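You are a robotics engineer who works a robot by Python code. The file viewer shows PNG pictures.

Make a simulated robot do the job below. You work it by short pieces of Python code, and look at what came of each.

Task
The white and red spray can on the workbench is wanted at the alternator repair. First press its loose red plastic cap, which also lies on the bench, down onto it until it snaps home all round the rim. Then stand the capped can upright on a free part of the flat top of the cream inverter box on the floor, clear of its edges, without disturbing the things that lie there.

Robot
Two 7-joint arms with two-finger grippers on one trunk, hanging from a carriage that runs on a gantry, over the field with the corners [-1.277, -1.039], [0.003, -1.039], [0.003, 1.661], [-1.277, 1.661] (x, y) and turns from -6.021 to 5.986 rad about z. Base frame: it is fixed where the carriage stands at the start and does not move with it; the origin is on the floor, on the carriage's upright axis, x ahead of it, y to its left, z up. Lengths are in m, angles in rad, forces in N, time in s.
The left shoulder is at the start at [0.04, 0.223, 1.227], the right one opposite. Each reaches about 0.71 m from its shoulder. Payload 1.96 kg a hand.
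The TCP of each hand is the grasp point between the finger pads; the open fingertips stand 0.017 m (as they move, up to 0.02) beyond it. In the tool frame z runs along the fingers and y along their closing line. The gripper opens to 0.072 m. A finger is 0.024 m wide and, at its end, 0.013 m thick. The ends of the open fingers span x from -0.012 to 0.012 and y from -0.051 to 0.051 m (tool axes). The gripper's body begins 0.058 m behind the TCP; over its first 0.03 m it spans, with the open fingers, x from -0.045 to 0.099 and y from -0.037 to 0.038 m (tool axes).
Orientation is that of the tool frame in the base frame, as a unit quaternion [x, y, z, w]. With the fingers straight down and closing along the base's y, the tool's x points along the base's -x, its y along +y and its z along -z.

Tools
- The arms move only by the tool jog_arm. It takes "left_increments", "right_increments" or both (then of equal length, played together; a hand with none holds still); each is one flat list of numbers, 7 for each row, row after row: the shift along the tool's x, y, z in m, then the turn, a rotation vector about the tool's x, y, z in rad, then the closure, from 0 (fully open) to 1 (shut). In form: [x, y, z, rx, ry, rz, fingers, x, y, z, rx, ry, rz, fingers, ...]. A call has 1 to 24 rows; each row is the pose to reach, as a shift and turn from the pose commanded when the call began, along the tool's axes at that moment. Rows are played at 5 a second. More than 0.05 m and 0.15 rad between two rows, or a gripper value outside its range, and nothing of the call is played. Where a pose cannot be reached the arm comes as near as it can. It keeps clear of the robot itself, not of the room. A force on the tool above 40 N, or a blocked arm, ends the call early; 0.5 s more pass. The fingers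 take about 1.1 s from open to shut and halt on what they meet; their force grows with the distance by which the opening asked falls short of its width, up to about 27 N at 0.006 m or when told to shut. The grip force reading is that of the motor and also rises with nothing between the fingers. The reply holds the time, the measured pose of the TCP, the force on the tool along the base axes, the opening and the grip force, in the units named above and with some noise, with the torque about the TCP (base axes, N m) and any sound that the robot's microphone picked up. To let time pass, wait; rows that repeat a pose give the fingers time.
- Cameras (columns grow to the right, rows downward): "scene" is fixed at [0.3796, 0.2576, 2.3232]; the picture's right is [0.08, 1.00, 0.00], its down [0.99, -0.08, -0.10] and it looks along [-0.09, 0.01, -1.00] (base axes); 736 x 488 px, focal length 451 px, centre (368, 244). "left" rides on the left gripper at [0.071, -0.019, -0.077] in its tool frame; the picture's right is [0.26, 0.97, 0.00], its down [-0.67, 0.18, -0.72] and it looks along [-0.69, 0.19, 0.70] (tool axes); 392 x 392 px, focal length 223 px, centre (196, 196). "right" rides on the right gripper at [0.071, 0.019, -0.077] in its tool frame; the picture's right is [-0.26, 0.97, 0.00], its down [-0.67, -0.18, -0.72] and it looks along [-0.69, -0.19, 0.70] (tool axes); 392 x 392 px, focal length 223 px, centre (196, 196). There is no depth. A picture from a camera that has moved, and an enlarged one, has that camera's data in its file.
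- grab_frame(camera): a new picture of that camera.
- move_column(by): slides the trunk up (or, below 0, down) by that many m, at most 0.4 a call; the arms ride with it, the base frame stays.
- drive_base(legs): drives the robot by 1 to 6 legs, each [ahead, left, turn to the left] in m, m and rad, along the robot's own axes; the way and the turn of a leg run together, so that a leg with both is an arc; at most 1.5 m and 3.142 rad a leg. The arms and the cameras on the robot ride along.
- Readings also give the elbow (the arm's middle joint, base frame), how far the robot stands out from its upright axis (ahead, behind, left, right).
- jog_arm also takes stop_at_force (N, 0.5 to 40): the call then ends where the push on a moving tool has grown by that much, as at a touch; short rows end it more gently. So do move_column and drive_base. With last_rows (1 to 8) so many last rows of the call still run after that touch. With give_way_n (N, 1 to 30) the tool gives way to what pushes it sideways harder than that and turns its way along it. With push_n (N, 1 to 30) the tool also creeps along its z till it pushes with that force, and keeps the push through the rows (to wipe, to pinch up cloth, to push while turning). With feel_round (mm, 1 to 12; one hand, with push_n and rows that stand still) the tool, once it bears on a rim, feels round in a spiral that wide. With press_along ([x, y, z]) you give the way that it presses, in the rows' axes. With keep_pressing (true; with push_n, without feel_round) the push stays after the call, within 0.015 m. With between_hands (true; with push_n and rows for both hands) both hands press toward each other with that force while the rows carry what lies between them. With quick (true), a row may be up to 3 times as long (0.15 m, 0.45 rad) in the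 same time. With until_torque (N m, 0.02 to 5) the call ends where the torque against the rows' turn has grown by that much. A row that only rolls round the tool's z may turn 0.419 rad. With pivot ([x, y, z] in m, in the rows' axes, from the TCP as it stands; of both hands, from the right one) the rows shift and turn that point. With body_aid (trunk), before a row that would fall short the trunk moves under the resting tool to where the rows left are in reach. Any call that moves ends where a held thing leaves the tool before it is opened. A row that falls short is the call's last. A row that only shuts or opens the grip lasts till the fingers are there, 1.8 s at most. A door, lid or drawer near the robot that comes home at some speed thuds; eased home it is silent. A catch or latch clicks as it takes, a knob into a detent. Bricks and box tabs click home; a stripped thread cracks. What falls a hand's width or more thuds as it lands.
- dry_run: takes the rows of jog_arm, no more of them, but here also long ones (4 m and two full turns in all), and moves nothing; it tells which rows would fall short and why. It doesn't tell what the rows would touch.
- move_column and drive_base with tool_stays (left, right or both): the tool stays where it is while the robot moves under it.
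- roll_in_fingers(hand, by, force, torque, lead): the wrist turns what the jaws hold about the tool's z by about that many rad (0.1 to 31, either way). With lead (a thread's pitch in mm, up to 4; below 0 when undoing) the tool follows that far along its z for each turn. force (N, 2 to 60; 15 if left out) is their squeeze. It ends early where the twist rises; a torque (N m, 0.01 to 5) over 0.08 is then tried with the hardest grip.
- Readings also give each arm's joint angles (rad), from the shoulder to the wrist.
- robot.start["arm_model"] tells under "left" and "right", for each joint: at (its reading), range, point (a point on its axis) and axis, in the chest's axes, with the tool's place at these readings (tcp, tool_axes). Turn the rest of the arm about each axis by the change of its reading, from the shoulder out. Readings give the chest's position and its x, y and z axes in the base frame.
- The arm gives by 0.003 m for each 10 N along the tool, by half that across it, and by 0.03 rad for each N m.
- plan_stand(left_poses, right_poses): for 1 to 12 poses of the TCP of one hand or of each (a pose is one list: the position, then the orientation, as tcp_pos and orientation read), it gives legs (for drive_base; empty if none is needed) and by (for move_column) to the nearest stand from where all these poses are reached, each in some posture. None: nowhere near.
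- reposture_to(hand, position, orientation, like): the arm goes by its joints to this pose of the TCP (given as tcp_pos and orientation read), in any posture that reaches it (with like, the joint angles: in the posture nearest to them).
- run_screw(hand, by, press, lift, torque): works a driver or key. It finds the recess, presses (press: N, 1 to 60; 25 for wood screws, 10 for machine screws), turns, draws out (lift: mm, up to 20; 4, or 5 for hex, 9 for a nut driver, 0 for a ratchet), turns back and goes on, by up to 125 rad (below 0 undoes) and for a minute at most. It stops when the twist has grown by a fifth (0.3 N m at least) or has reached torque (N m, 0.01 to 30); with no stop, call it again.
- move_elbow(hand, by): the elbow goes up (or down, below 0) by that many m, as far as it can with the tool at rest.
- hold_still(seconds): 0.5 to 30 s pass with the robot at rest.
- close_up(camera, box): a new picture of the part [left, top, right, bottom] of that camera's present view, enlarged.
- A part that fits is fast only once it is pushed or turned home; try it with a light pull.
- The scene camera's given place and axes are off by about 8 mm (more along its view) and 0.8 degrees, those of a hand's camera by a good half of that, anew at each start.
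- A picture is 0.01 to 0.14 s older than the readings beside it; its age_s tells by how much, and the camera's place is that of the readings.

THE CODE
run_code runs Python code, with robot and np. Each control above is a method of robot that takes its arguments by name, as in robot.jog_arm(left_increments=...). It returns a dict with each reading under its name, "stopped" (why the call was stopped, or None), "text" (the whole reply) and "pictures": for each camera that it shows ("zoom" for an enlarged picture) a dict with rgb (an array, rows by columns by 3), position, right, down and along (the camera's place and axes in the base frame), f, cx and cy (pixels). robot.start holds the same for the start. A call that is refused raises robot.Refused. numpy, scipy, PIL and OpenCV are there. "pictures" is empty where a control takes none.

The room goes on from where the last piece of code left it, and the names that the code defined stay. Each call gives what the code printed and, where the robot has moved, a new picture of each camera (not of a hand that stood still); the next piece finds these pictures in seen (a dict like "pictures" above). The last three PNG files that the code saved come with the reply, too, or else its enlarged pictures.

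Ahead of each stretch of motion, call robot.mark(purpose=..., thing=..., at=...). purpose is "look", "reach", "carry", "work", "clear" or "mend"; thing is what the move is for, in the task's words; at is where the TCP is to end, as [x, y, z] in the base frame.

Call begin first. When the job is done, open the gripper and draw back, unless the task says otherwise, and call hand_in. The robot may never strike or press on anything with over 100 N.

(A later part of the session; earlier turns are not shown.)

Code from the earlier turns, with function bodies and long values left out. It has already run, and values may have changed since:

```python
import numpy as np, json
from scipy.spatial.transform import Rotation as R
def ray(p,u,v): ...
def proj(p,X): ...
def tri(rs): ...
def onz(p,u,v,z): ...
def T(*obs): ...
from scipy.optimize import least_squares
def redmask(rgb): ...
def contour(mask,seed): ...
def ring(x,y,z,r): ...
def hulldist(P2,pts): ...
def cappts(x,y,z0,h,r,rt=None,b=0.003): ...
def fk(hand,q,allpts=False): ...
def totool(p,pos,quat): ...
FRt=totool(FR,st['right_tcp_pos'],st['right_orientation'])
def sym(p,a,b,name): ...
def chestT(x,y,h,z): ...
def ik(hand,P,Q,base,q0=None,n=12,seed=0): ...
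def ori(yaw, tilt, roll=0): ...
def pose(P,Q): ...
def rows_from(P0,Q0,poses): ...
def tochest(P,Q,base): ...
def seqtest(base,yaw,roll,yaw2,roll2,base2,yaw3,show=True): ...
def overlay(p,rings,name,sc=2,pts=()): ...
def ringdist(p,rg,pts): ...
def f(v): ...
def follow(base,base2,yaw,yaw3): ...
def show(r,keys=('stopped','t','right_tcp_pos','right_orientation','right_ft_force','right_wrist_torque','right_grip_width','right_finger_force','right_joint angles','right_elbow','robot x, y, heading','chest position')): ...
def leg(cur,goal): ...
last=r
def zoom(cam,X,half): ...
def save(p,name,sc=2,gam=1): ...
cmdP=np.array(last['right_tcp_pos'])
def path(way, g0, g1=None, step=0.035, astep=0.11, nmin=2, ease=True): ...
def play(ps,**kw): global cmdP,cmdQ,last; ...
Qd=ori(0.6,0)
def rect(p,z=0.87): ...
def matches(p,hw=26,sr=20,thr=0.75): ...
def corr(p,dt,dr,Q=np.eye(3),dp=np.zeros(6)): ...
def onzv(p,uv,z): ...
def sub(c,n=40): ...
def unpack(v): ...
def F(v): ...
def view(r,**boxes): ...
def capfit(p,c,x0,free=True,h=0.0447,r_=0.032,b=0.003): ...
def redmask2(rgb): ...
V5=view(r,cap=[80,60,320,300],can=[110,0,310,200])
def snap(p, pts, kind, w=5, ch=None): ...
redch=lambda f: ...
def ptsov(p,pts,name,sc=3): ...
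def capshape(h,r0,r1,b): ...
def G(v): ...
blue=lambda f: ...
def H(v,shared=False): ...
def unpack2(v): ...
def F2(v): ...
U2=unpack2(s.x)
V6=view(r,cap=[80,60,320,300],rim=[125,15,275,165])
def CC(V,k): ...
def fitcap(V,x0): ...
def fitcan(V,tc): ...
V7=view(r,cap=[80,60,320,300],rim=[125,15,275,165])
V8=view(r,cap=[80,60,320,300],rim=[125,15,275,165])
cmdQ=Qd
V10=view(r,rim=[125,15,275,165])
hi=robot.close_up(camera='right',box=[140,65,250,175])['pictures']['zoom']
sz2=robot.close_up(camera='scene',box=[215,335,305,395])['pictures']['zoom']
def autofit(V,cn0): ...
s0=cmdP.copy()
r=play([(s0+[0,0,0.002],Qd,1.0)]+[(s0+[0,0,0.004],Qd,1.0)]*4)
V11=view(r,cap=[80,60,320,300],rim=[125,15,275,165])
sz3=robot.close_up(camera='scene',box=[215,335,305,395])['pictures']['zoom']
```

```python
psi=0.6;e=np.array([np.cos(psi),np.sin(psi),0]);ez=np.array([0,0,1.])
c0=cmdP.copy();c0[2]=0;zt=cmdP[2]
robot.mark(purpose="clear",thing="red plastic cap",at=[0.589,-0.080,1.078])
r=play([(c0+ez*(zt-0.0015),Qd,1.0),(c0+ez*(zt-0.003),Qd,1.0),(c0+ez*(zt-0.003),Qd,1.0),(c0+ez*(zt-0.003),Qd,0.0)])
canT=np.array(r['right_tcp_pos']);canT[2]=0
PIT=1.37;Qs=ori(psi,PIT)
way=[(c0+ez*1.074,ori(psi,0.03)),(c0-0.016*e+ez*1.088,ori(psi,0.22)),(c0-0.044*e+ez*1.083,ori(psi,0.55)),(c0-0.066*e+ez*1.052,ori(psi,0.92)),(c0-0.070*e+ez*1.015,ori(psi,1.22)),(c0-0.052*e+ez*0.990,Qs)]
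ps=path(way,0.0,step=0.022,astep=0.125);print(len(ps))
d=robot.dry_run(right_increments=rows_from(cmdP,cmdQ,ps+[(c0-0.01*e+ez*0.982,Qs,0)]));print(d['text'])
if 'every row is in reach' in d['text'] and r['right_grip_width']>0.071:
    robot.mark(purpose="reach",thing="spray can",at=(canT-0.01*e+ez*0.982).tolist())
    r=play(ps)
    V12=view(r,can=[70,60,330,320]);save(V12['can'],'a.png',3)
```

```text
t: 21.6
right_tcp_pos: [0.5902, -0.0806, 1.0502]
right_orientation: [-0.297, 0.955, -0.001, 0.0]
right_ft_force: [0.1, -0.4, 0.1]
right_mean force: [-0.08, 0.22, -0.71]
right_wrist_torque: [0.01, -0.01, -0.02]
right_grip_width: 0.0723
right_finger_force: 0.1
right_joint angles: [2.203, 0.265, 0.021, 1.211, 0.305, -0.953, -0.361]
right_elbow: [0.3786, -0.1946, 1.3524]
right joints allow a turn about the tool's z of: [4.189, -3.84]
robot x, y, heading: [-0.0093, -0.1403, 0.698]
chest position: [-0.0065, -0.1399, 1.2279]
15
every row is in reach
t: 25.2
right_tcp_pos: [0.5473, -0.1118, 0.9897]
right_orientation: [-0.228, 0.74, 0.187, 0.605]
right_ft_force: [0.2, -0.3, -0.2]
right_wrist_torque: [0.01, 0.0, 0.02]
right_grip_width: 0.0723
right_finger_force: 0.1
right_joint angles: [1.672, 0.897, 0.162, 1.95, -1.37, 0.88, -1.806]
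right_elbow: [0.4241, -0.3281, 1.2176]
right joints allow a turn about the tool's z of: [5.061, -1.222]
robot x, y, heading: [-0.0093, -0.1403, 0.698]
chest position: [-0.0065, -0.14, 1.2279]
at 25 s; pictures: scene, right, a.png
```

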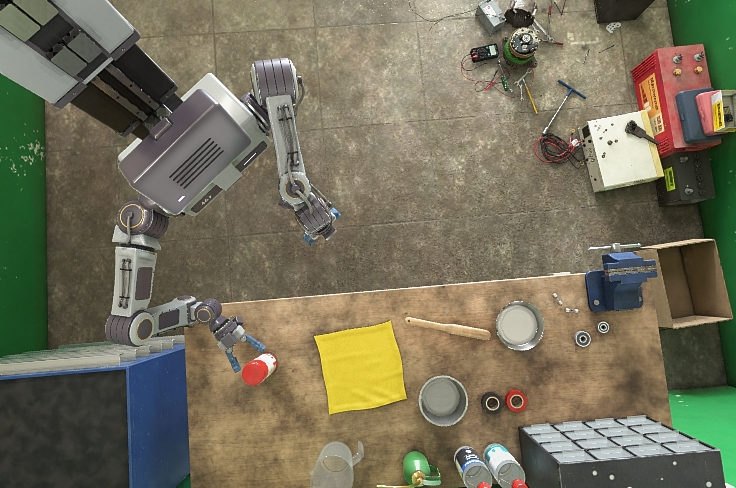

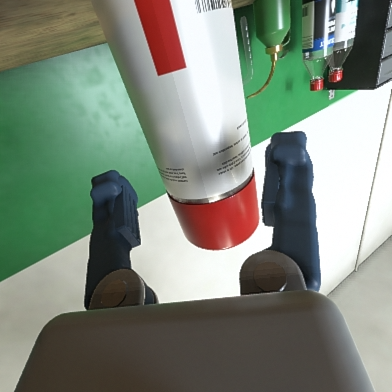

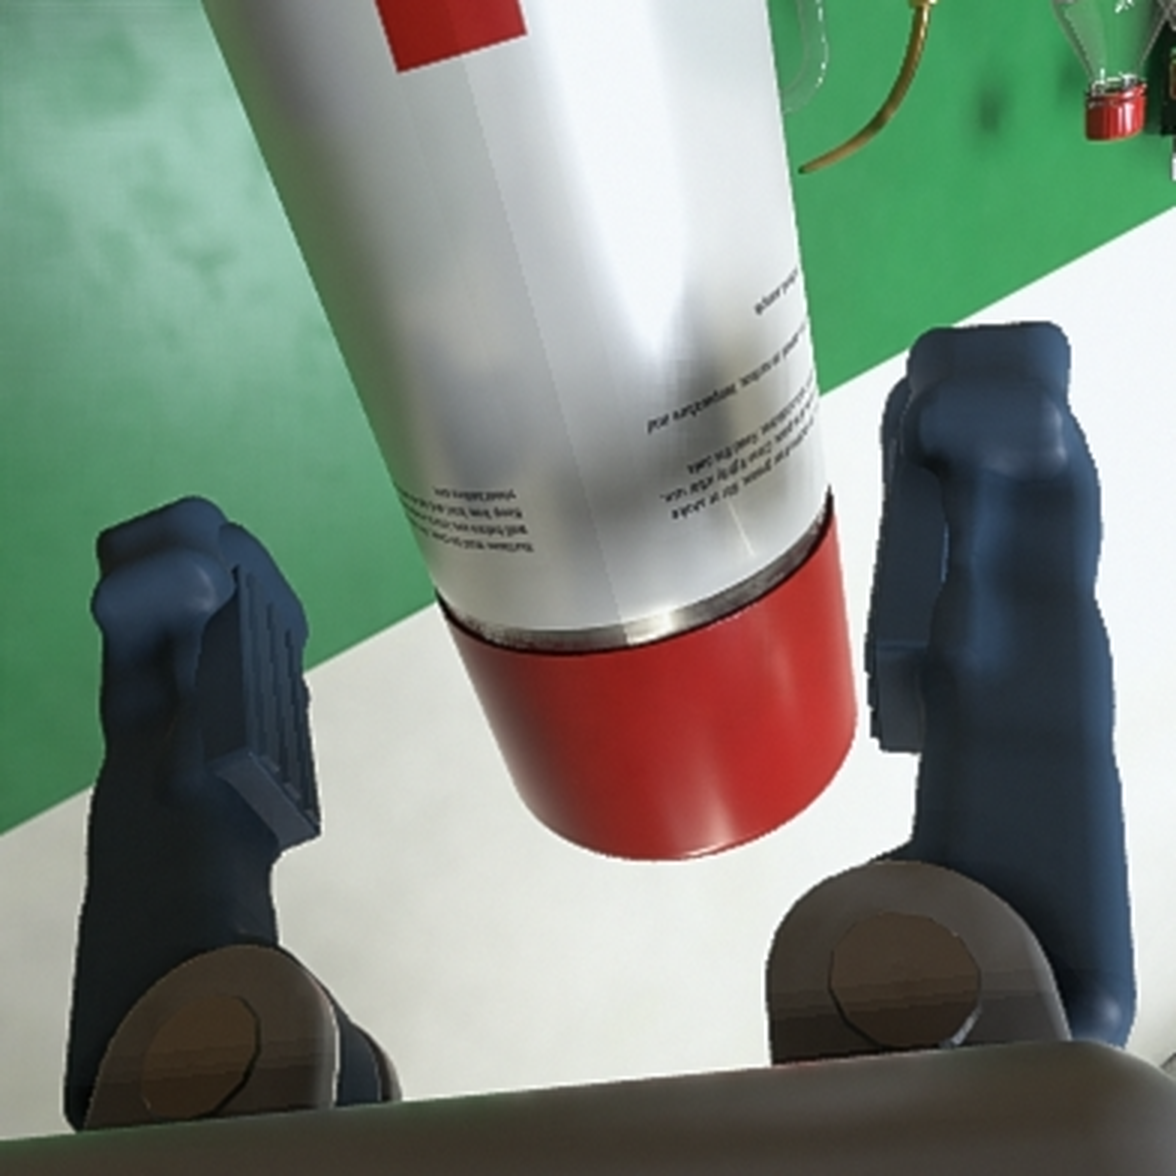

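```python
def camtool(V,k):
    # camera-fixed tool frame, from the start picture's mounting
    p=V[k];A=np.array([p['right'],p['down'],p['along']]).T;A0=np.array([FRt['right'],FRt['down'],FRt['along']]).T
    Q=A@np.linalg.inv(A0);return p['position']-Q@FRt['position'],Q
P6,Q6=camtool(V6,'cap');cp,_=fitcap(V6,[0.592,-0.08,1.014]);gc=Q6.T@(cp[:3]+[0,0,0.0443]-P6);print('held cap top in tool',gc)
sid=np.vstack([snap(V12['can'],np.array(a)/3,'edge',w=4,ch=lambda f:f[...,0]) for a in([(212,25),(320,300),(432,585)],[(772,30),(800,260),(829,480)])])
top=snap(V12['can'],np.array([(452,606),(500,624),(560,630),(625,622),(700,600),(770,562),(815,520)])/3,'edge',w=3,ch=blue)
capr=snap(V12['can'],np.array([(522,778),(560,828),(620,856),(690,858),(760,836),(825,785),(856,725)])/3,'edge',w=4,ch=blue)
p=CC(V12,'can');r_=U2['ns'][0];h,r0,r1,b,rl,dl=U2['cs']
def f(v):
    x,y,z,g=v;return np.r_[hulldist(proj(p,np.vstack([ring(x,y,z-0.09,r_),ring(x,y,z,r_)])),sid),ringdist(p,ring(x,y,z,r_),top),hulldist(proj(p,capshape(h,r0,r1,b)+[x,y,z+g]),capr)]
s=least_squares(f,[0.59,-0.08,1.002,0.003],x_scale=0.003,loss='soft_l1');print(np.round(s.x,4),np.std(s.fun))
P12,Q12=camtool(V12,'can');n=np.array([-e[1],e[0],0]);dv=s.x[:3]-P12
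print('ahead',dv@e,'left',dv@n,'label top above tcp',dv[2],'P12',P12,V12['P'],cmdP)
print('TCP-based',(canT-V12['P'])@e,(canT-V12['P'])@n)
ptsov(V12['can'],[sid,top,capr],'a.png',2)
```

```text
held cap top in tool [-0.00018786 -0.00089726  0.00017708]
[ 0.5934 -0.0807  1.008   0.0048] 0.588909797358018
ahead 0.05625309553652223 left 0.0005955548987762738 label top above tcp 0.01944961232961684 P12 [ 0.54732591 -0.11296975  0.98850675] [ 0.5473 -0.1118  0.9897] [ 0.54738255 -0.10926141  0.99      ]
TCP-based 0.05302374304955025 0.0015273090765349736
at 25 s; pictures: a.png
```

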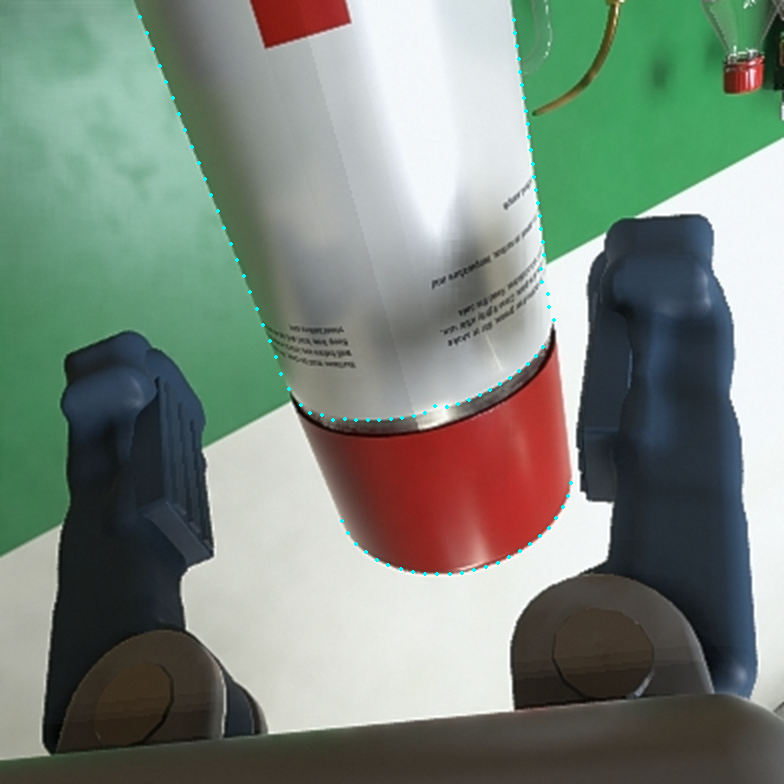

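```python
tgt=cmdP+0.0455*e+0.0015*n+[0,0,-0.006]
robot.mark(purpose="reach",thing="spray can",at=tgt.tolist())
ps=path([(cmdP+0.018*e+0.0015*n+[0,0,-0.003],Qs),(tgt,Qs)],0.0,step=0.012)
r=play(ps+[(tgt,Qs,0.0),(tgt,Qs,1.0)],stop_at_force=6)
V13=view(r,can=[70,60,330,320]);save(V13['can'],'a.png',2)
sz4=robot.close_up(camera='scene',box=[200,315,305,395])['pictures']['zoom'];save(sz4,'b.png',2)
```

```text
t: 28.8
right_tcp_pos: [0.5829, -0.0844, 0.9819]
right_orientation: [-0.228, 0.74, 0.187, 0.605]
right_ft_force: [0.5, -1.6, 0.9]
right_mean force: [0.2, -0.87, 0.6]
right_wrist_torque: [-0.01, 0.03, 0.03]
right_grip_width: 0.0686
right_finger_force: 25.9
right_joint angles: [1.684, 0.853, 0.26, 1.78, -1.058, 0.89, -1.518]
right_elbow: [0.4274, -0.3186, 1.22]
right joints allow a turn about the tool's z of: [4.887, -4.887]
robot x, y, heading: [-0.0093, -0.1403, 0.698]
chest position: [-0.0065, -0.1401, 1.2283]
at 29 s; pictures: scene, right, a.png, b.png
```

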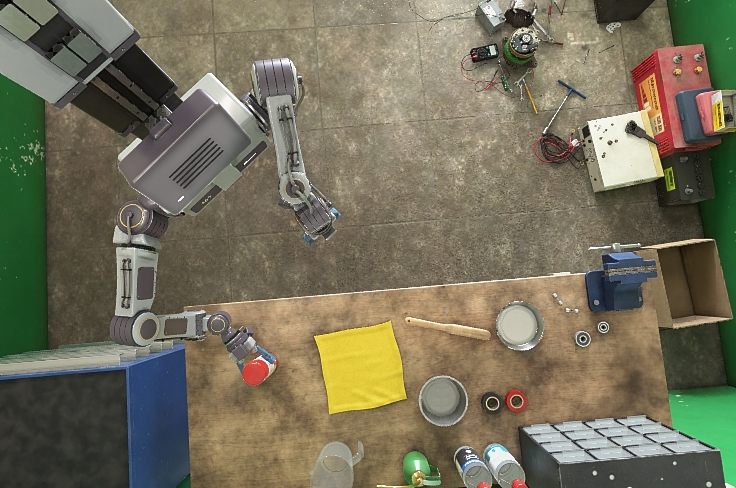

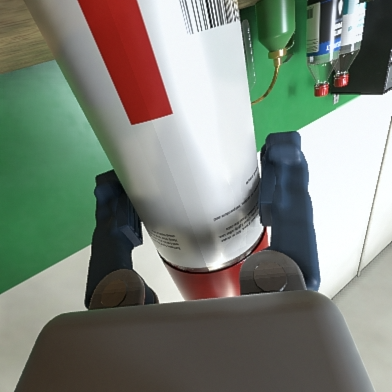

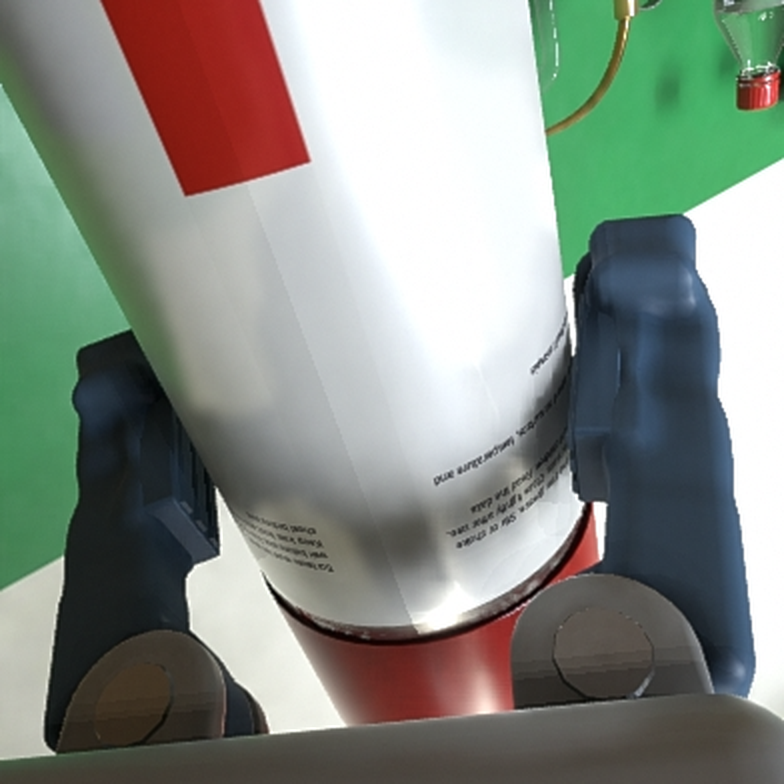

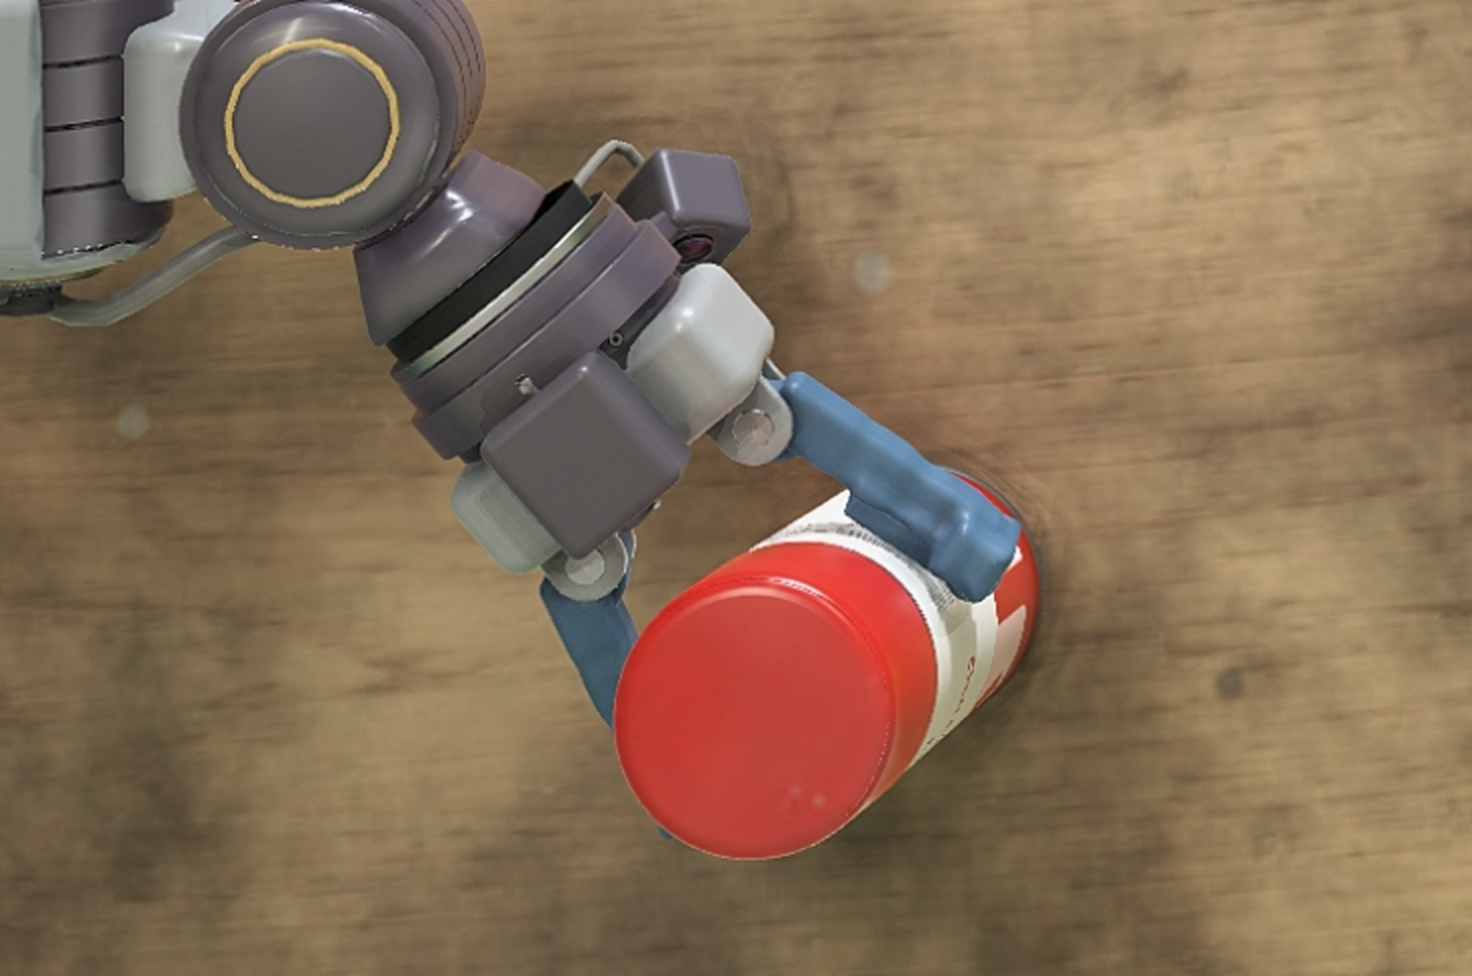

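```python
bl=robot.close_up(camera='left',box=[322,138,392,208])['pictures']['zoom'];save(bl,'a.png',3)
bs=robot.close_up(camera='scene',box=[562,108,685,190])['pictures']['zoom'];save(bs,'b.png',2)
print(bl['position'],bl['f'])
```

```text
[0.1772 0.0933 1.3014] 1247.2
at 29 s; pictures: a.png, b.png
```

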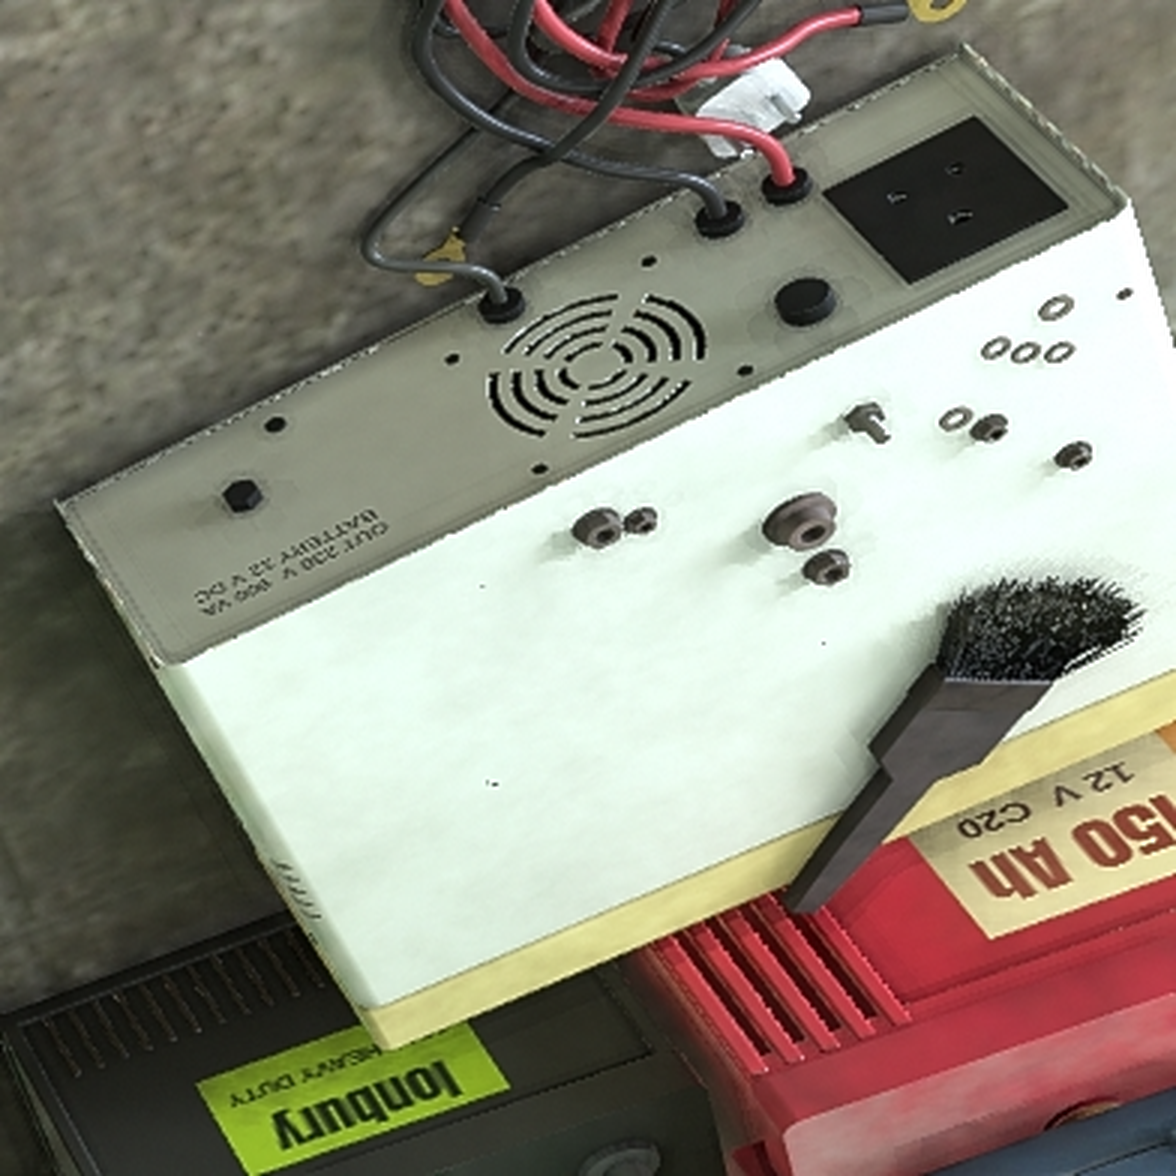

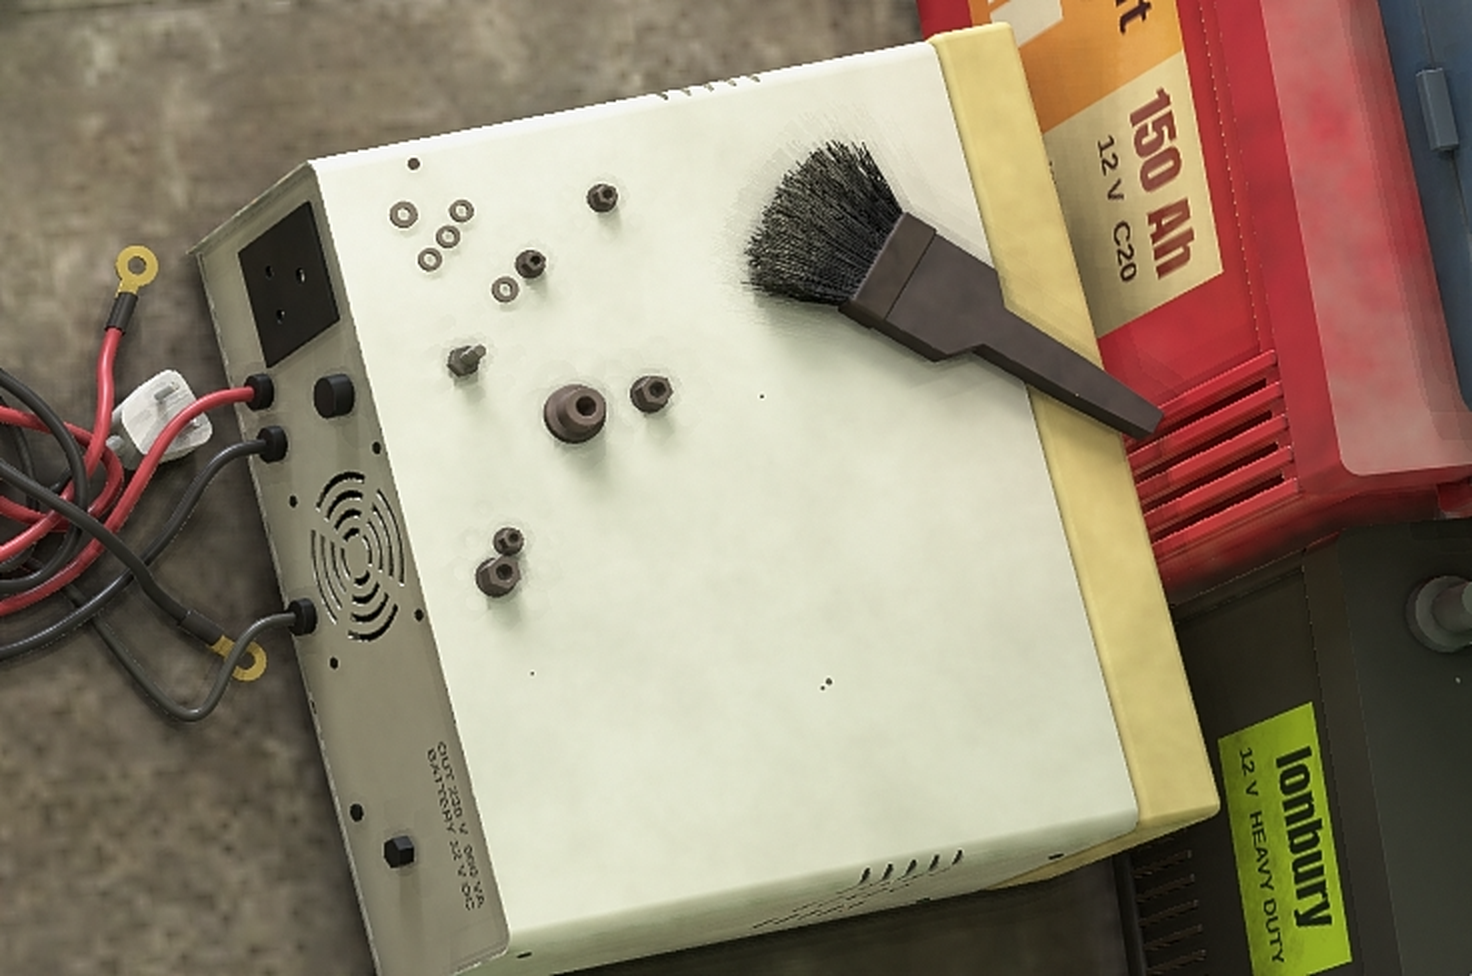

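```python
bsc=corr(bs,U2['st'],U2['sr'])
prs=dict(speck=((828,682),(495,784)),speck2=((762,396),(824,643)),screw=((413,163),(1125,294)),washer=((403,214),(1056,308)),c1=((312,163),(1130,205)),c2=((510,945),(168,665)),b1=((190,252),(962,44)),nut=((506,575),(602,535)),big=((587,405),(813,533)))
for k,(a,b) in prs.items():
    X,er=tri([ray(bsc,a[0]/2,a[1]/2),ray(bl,b[0]/3,b[1]/3)]);X2,er2=tri([ray(bs,a[0]/2,a[1]/2),ray(bl,b[0]/3,b[1]/3)]);print(k,np.round(X,3),np.round(er[0],4),np.round(X2,3),np.round(er2[0],4))
ZB=0.12
W=lambda u,v:onz(bsc,u/2,v/2,ZB)[:2]
poly=np.array([W(318,175),W(935,55),W(1135,808),W(510,925)]);print(np.round(poly,3))
things=np.array([W(*a) for a in((500,597),(520,545),(575,442),(660,412),(760,298),(850,318),(935,362),(1025,385),(1130,437))]);print(np.round(things,3))
best=max(((min(-hulldist(poly,np.array([[x,y]]))[0],np.linalg.norm(things-[x,y],axis=1).min()),x,y) for x in np.arange(-0.2,-0.05,0.004) for y in np.arange(1.5,1.68,0.004)));print(best)
```

```text
speck [-0.118  1.625  0.118] 0.0009 [-0.114  1.609  0.13 ] 0.0013
speck2 [-0.242  1.614  0.119] 0.0005 [-0.237  1.598  0.132] 0.0009
screw [-0.355  1.479  0.121] 0.0003 [-0.349  1.464  0.133] 0.0008
washer [-0.333  1.472  0.12 ] 0.0002 [-0.327  1.457  0.133] 0.0007
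c1 [-0.361  1.439  0.116] 0.0008 [-0.354  1.424  0.128] 0.0013
c2 [-0.018  1.478  0.114] 0.0008 [-0.015  1.465  0.125] 0.0013
b1 [-0.361  1.438  0.006] 0.0006 [-0.355  1.423  0.02 ] 0.0012
nut [-0.174  1.493  0.124] 0.0009 [-0.17   1.479  0.135] 0.0013
big [-0.242  1.534  0.128] 0.0004 [-0.237  1.519  0.14 ] 0.0009
[[-0.353  1.438]
 [-0.383  1.708]
 [-0.052  1.745]
 [-0.024  1.476]]
[[-0.164  1.491]
 [-0.186  1.502]
 [-0.228  1.532]
 [-0.238  1.569]
 [-0.284  1.618]
 [-0.272  1.655]
 [-0.25   1.688]
 [-0.237  1.725]
 [-0.211  1.766]]
(np.float64(0.10554301595595672), np.float64(-0.14799999999999996), np.float64(1.624))
at 29 s; pictures: none, as the robot has not moved
```

```python
TG=np.array([-0.143,1.618,0.12]);grip_h=0.1065
h0=0.6985;C0=np.array(last['chest position']);Rz=lambda a:R.from_euler('z',a).as_matrix()
rel=lambda a,l,z:C0+Rz(h0)@np.array([a,l,z])
print(Rz(h0).T@(cmdP-C0))
lift=[(cmdP+[0,0,0.025],Qs),(rel(0.478,-0.33,-0.175),Qs)]
zlow=0.12+grip_h-(C0[2]-0.55)
for a,l in((0.44,-0.30),(0.46,-0.31),(0.42,-0.28)):
    test=[(P,Q,1.) for P,Q in lift]+[(rel(a,l,zlow+0.10),Qs,1.),(rel(a,l,zlow),Qs,1.),(rel(a,l,zlow-0.02),Qs,1.),(rel(a,l,zlow+0.01)-0.07*e,Qs,0.),(rel(a,l,zlow+0.14)-0.11*e,Qs,0.)]
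    print(a,l,robot.dry_run(right_increments=rows_from(cmdP,cmdQ,test))['text'])
robot.mark(purpose="carry",thing="capped spray can",at=[TG[0],TG[1]-0.009,0.12+grip_h])
r=play(path(lift,1.0,step=0.018))
V14=view(r,can=[70,60,330,320]);save(V14['can'],'a.png',2)
```

```text
[ 0.48942582 -0.33555043 -0.2443    ]
0.44 -0.3 every row is in reach
0.46 -0.31 every row is in reach
0.42 -0.28 every row is in reach
t: 30.4
right_tcp_pos: [0.5718, -0.0872, 1.0521]
right_orientation: [-0.228, 0.74, 0.186, 0.604]
right_ft_force: [-0.5, -0.5, -2.0]
right_wrist_torque: [0.0, 0.04, -0.02]
right_grip_width: 0.0686
right_finger_force: 25.7
right_joint angles: [2.056, 1.021, 0.183, 2.061, -0.853, 0.881, -1.58]
right_elbow: [0.4134, -0.3641, 1.2684]
right joints allow a turn about the tool's z of: [4.887, -4.363]
robot x, y, heading: [-0.0093, -0.1403, 0.698]
chest position: [-0.0064, -0.1396, 1.2263]
at 30 s; pictures: scene, right, a.png
```

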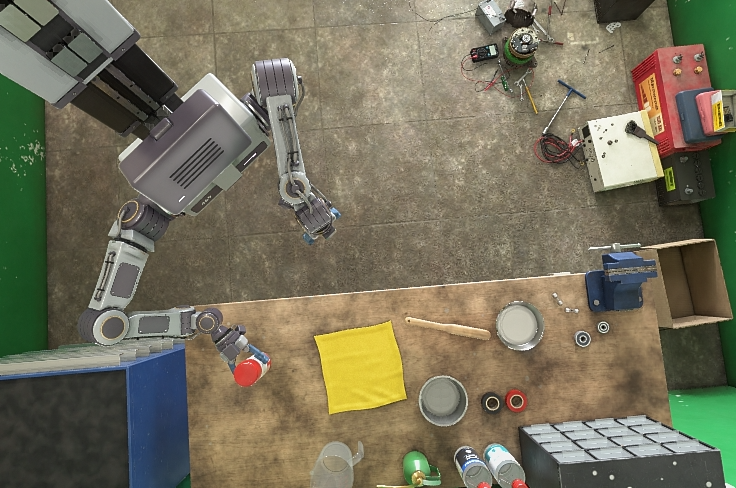

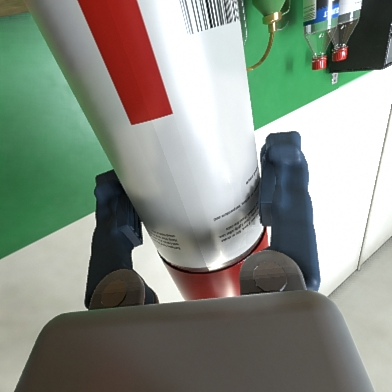

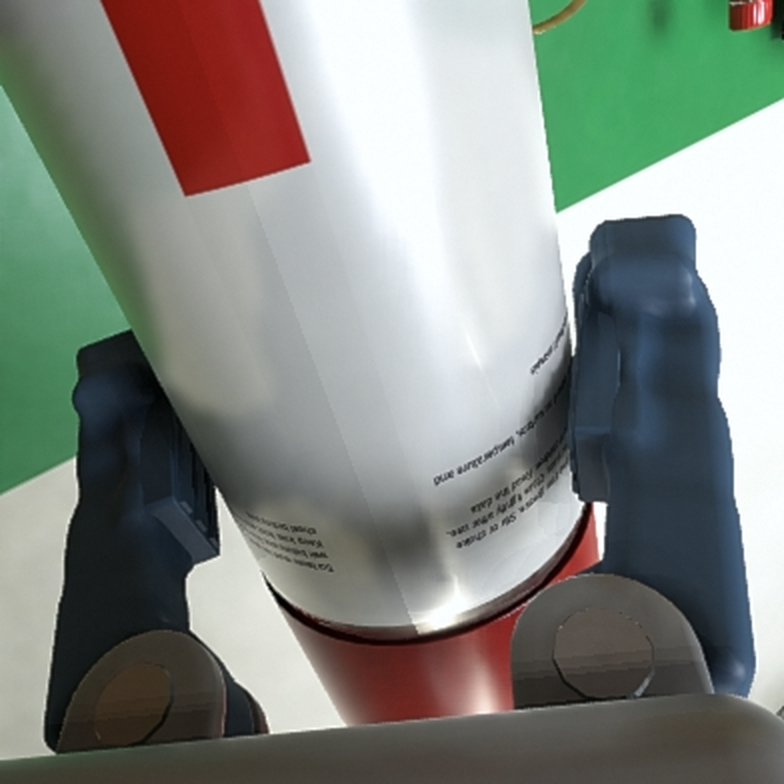

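```python
HF=2.05;goal=TG[:2]-(Rz(HF)@np.array([0.464,-0.311,0]))[:2];print(goal)
cur=last['robot x, y, heading'];mid=(-0.2,0.09,HF)
L1=leg(cur,mid);L2=leg(mid,(goal[0],goal[1],HF));print(L1,L2)
p=np.array(cur,float);tr=[]
for L in(L1,L2):
    for k in range(100):
        p[:2]+=(Rz(p[2]+L[2]/200)@np.array([L[0],L[1],0]))[:2]/100;p[2]+=L[2]/100
        tr.append(np.r_[p,p[:2]+(Rz(p[2])@np.array([0.487,-0.331,0]))[:2],p[:2]+(Rz(p[2])@np.array([0.18,-0.44,0]))[:2]])
tr=np.array(tr);print(np.round(tr[9::20],2),tr[:,0].max(),tr[:,3].max())
assert tr[:,0].max()<0.002
robot.mark(purpose="carry",thing="capped spray can",at=[TG[0]+0.003,TG[1]-0.008,0.12+grip_h])
r=robot.drive_base(legs=[L1,L2]);show(r);last=r
```

```text
[-0.20503197  1.06287025]
[0.20373365741516697, 0.25071269439342336, 1.3519999999999999] [0.8656085558633252, -0.44409872743571954, 0.0]
[[-0.01 -0.11  0.83  0.56  0.03  0.43 -0.27]
 [-0.03 -0.05  1.1   0.48  0.24  0.44 -0.08]
 [-0.06  0.01  1.37  0.36  0.42  0.4   0.1 ]
 [-0.11  0.05  1.64  0.18  0.56  0.31  0.26]
 [-0.17  0.08  1.91 -0.02  0.65  0.18  0.4 ]
 [-0.2   0.19  2.05 -0.13  0.77  0.11  0.55]
 [-0.2   0.38  2.05 -0.13  0.97  0.11  0.74]
 [-0.2   0.58  2.05 -0.13  1.16  0.1   0.94]
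 [-0.2   0.77  2.05 -0.13  1.36  0.1   1.13]
 [-0.2   0.97  2.05 -0.14  1.55  0.1   1.33]] -0.009372268870044657 0.5756053006973523
t: 38.8
left_tcp_pos: [-0.4274, 1.309, 1.2246]
left_orientation: [0.863, -0.506, 0.001, -0.001]
left_ft_force: [-0.6, -0.2, 0.1]
left_wrist_torque: [-0.03, -0.01, -0.02]
left_grip_width: 0.0721
left_finger_force: 0.1
left_joint angles: [2.866, 0.005, 0.6, 1.707, 0.422, -1.176, 0.19]
left_elbow: [-0.43, 1.0457, 1.4696]
right_tcp_pos: [-0.1256, 1.6119, 1.0533]
right_orientation: [0.648, -0.425, -0.529, -0.347]
right_ft_force: [0.6, 0.2, -3.1]
right_wrist_torque: [-0.01, -0.01, 0.01]
right_grip_width: 0.0686
right_finger_force: 25.5
right_joint angles: [2.056, 1.021, 0.183, 2.061, -0.855, 0.881, -1.58]
right_elbow: [0.1154, 1.4078, 1.2694]
trunk travel left (down, up): [-0.549, 0.291]
robot x, y, heading: [-0.1811, 1.0328, 2.077]
stands out: [0.501, 0.094, 0.284, 0.517]
chest position: [-0.1836, 1.0351, 1.2259]
chest axes: [[-0.4877, 0.873, -0.0001], [-0.873, -0.4877, 0.0001], [0.0, 0.0001, 1.0]]
cut short: leg 1
at 39 s; pictures: scene, right, left
```

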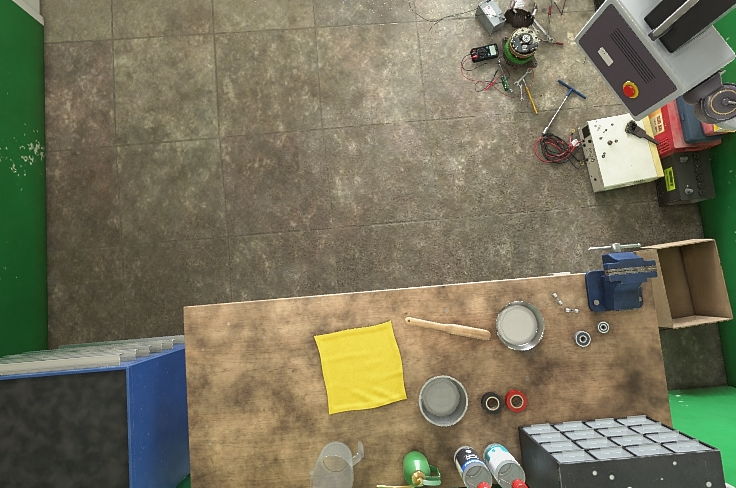

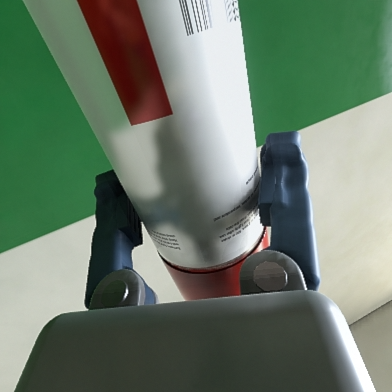

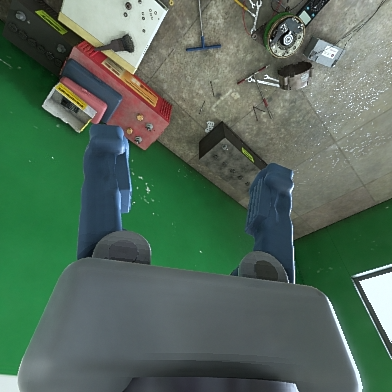

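```python
bl2=robot.close_up(camera='left',box=[55,0,175,120])['pictures']['zoom']
overlay(bl2,[np.c_[np.linspace(poly[i],poly[(i+1)%4],40),np.full(40,0.12)] for i in range(4)]+[ring(TG[0],TG[1],0.12,0.0323)[::4]],'a.png',sc=3,pts=[[-0.118,1.625,0.118],[-0.242,1.534,0.128],[-0.174,1.493,0.124]])
ca=last['chest axes'];hN=np.arctan2(ca[0][1],ca[0][0]);psi2=hN-0.0985;print(hN,psi2)
Qs2=ori(psi2,PIT);e2=np.array([np.cos(psi2),np.sin(psi2),0])
print(R.from_matrix(Qs2.T@R.from_quat(last['right_orientation']).as_matrix()).as_rotvec())
cmdP=np.array(last['right_tcp_pos']);cmdQ=Qs2
pl=TG-0.009*e2+[0,0,grip_h]
test=[(pl+[0,0,0.549+dz]-b*e2,Qs2,1.) for dz,b in((0.1,0),(0,0),(-0.015,0),(0.01,0.07),(0.14,0.11))]
d=robot.dry_run(right_increments=rows_from(cmdP,cmdQ,test));print(d['text'])
if 'every row is in reach' in d['text']:
    robot.mark(purpose="carry",thing="capped spray can",at=pl.tolist())
    r=robot.move_column(by=-0.4);print(r['stopped'],r['right_tcp_pos'])
    if not r['stopped']:
        r=robot.move_column(by=-0.145);show(r);last=r
```

```text
2.080255081284525 1.981755081284525
[0.00117474 0.00068728 0.0001763 ]
every row is in reach
None [-0.1267, 1.6125, 0.6528]
t: 46.7
left_tcp_pos: [-0.4269, 1.3101, 0.6802]
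left_orientation: [0.863, -0.506, 0.001, -0.001]
left_ft_force: [0.2, -0.4, -0.2]
left_wrist_torque: [-0.02, 0.01, 0.03]
left_grip_width: 0.0721
left_finger_force: 0.0
left_joint angles: [2.862, 0.005, 0.602, 1.712, 0.424, -1.169, 0.19]
left_elbow: [-0.4323, 1.0498, 0.93]
right_tcp_pos: [-0.1265, 1.6117, 0.5091]
right_orientation: [0.647, -0.425, -0.529, -0.347]
right_ft_force: [-0.3, 0.7, -1.9]
right_wrist_torque: [-0.03, 0.03, 0.03]
right_grip_width: 0.0686
right_finger_force: 26.0
right_joint angles: [2.047, 1.016, 0.182, 2.058, -0.867, 0.883, -1.583]
right_elbow: [0.113, 1.4078, 0.7242]
trunk travel left (down, up): [-0.004, 0.836]
robot x, y, heading: [-0.1811, 1.0331, 2.077]
stands out: [0.501, 0.094, 0.284, 0.516]
chest position: [-0.1833, 1.0353, 0.6827]
chest axes: [[-0.4877, 0.873, 0.0], [-0.873, -0.4877, 0.0001], [0.0001, 0.0, 1.0]]
at 47 s; pictures: scene, right, left, a.png
```

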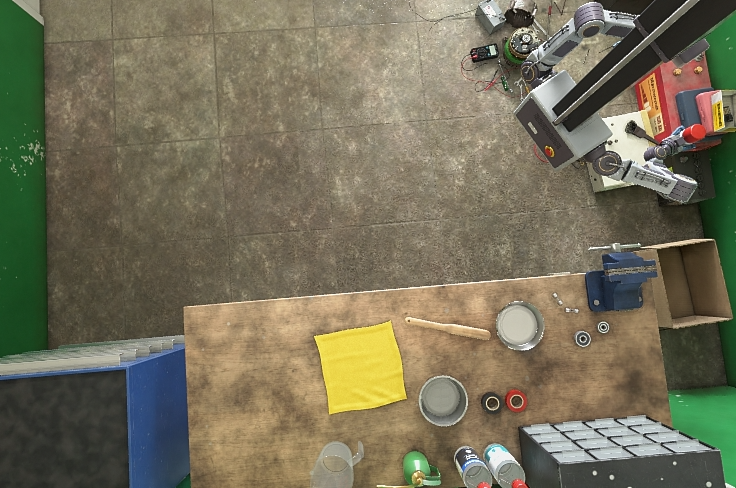

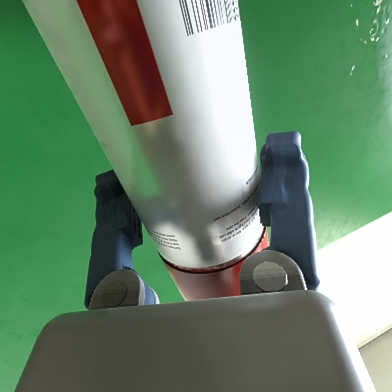

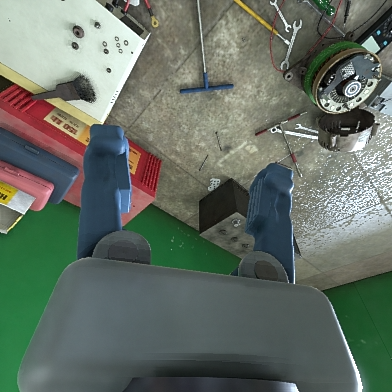

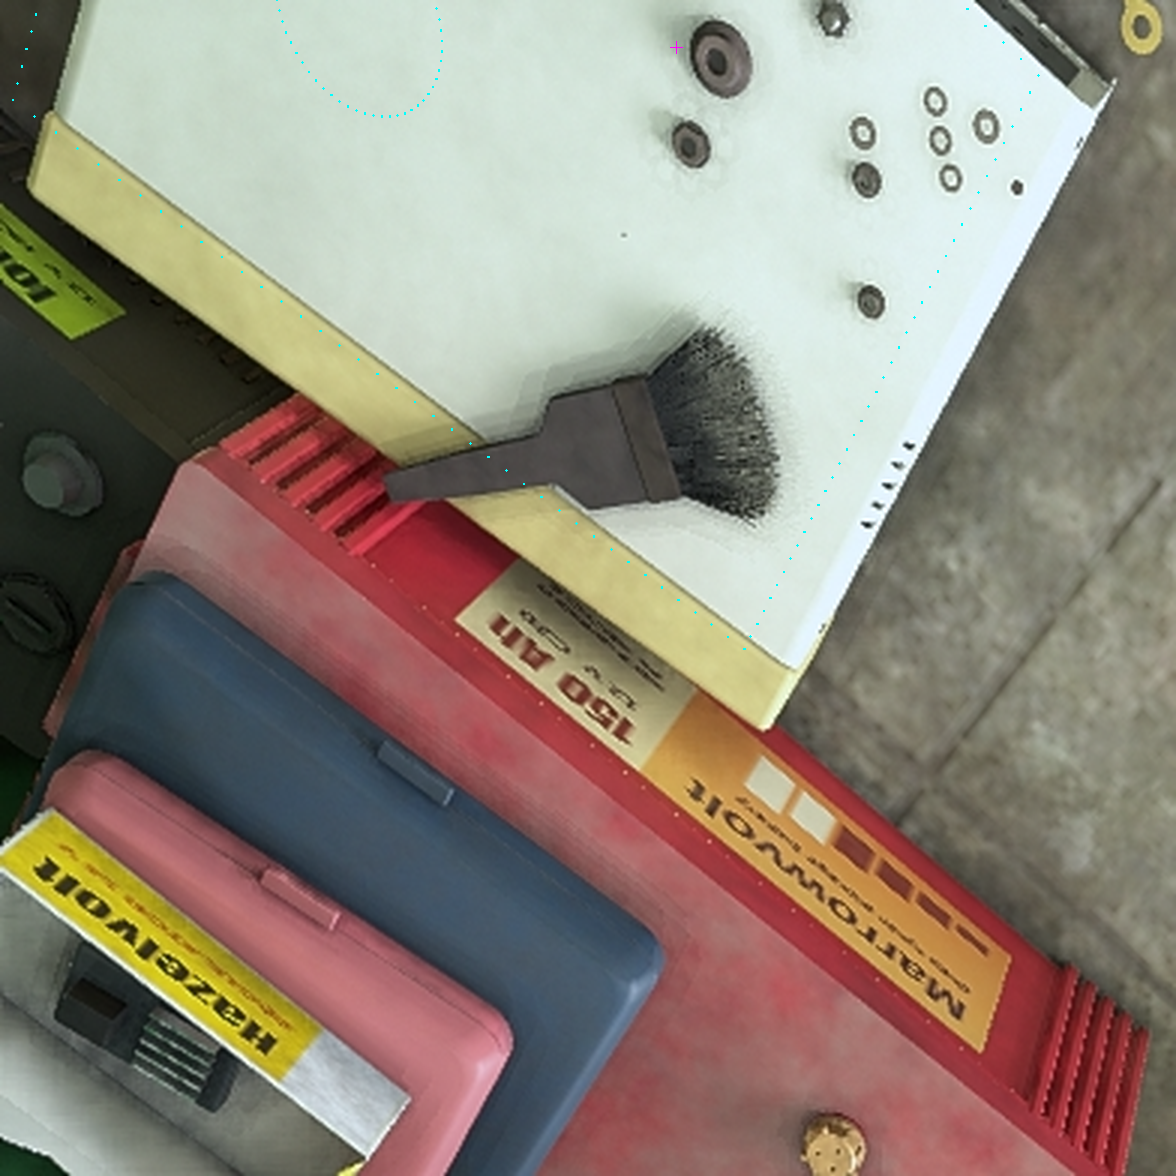

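```python
bl3=robot.close_up(camera='left',box=[0,0,160,160])['pictures']['zoom']
overlay(bl3,[np.c_[np.linspace(poly[i],poly[(i+1)%4],40),np.full(40,0.12)] for i in range(4)]+[ring(TG[0],TG[1],0.12,0.0323)[::4]],'a.png',sc=3,pts=[[-0.355,1.479,0.121],[-0.333,1.472,0.12],[-0.242,1.614,0.119]])
sz5=robot.close_up(camera='scene',box=[610,100,724,176])['pictures']['zoom']
cT=np.array(last['right_tcp_pos'])+0.009*e2
overlay(corr(sz5,U2['st'],U2['sr']),[ring(cT[0],cT[1],cT[2]-grip_h+0.174,0.0315)[::4],ring(cT[0],cT[1],cT[2]-grip_h,0.0323)[::4]],'b.png',sc=2)
```

```text
at 47 s; pictures: a.png, b.png
```

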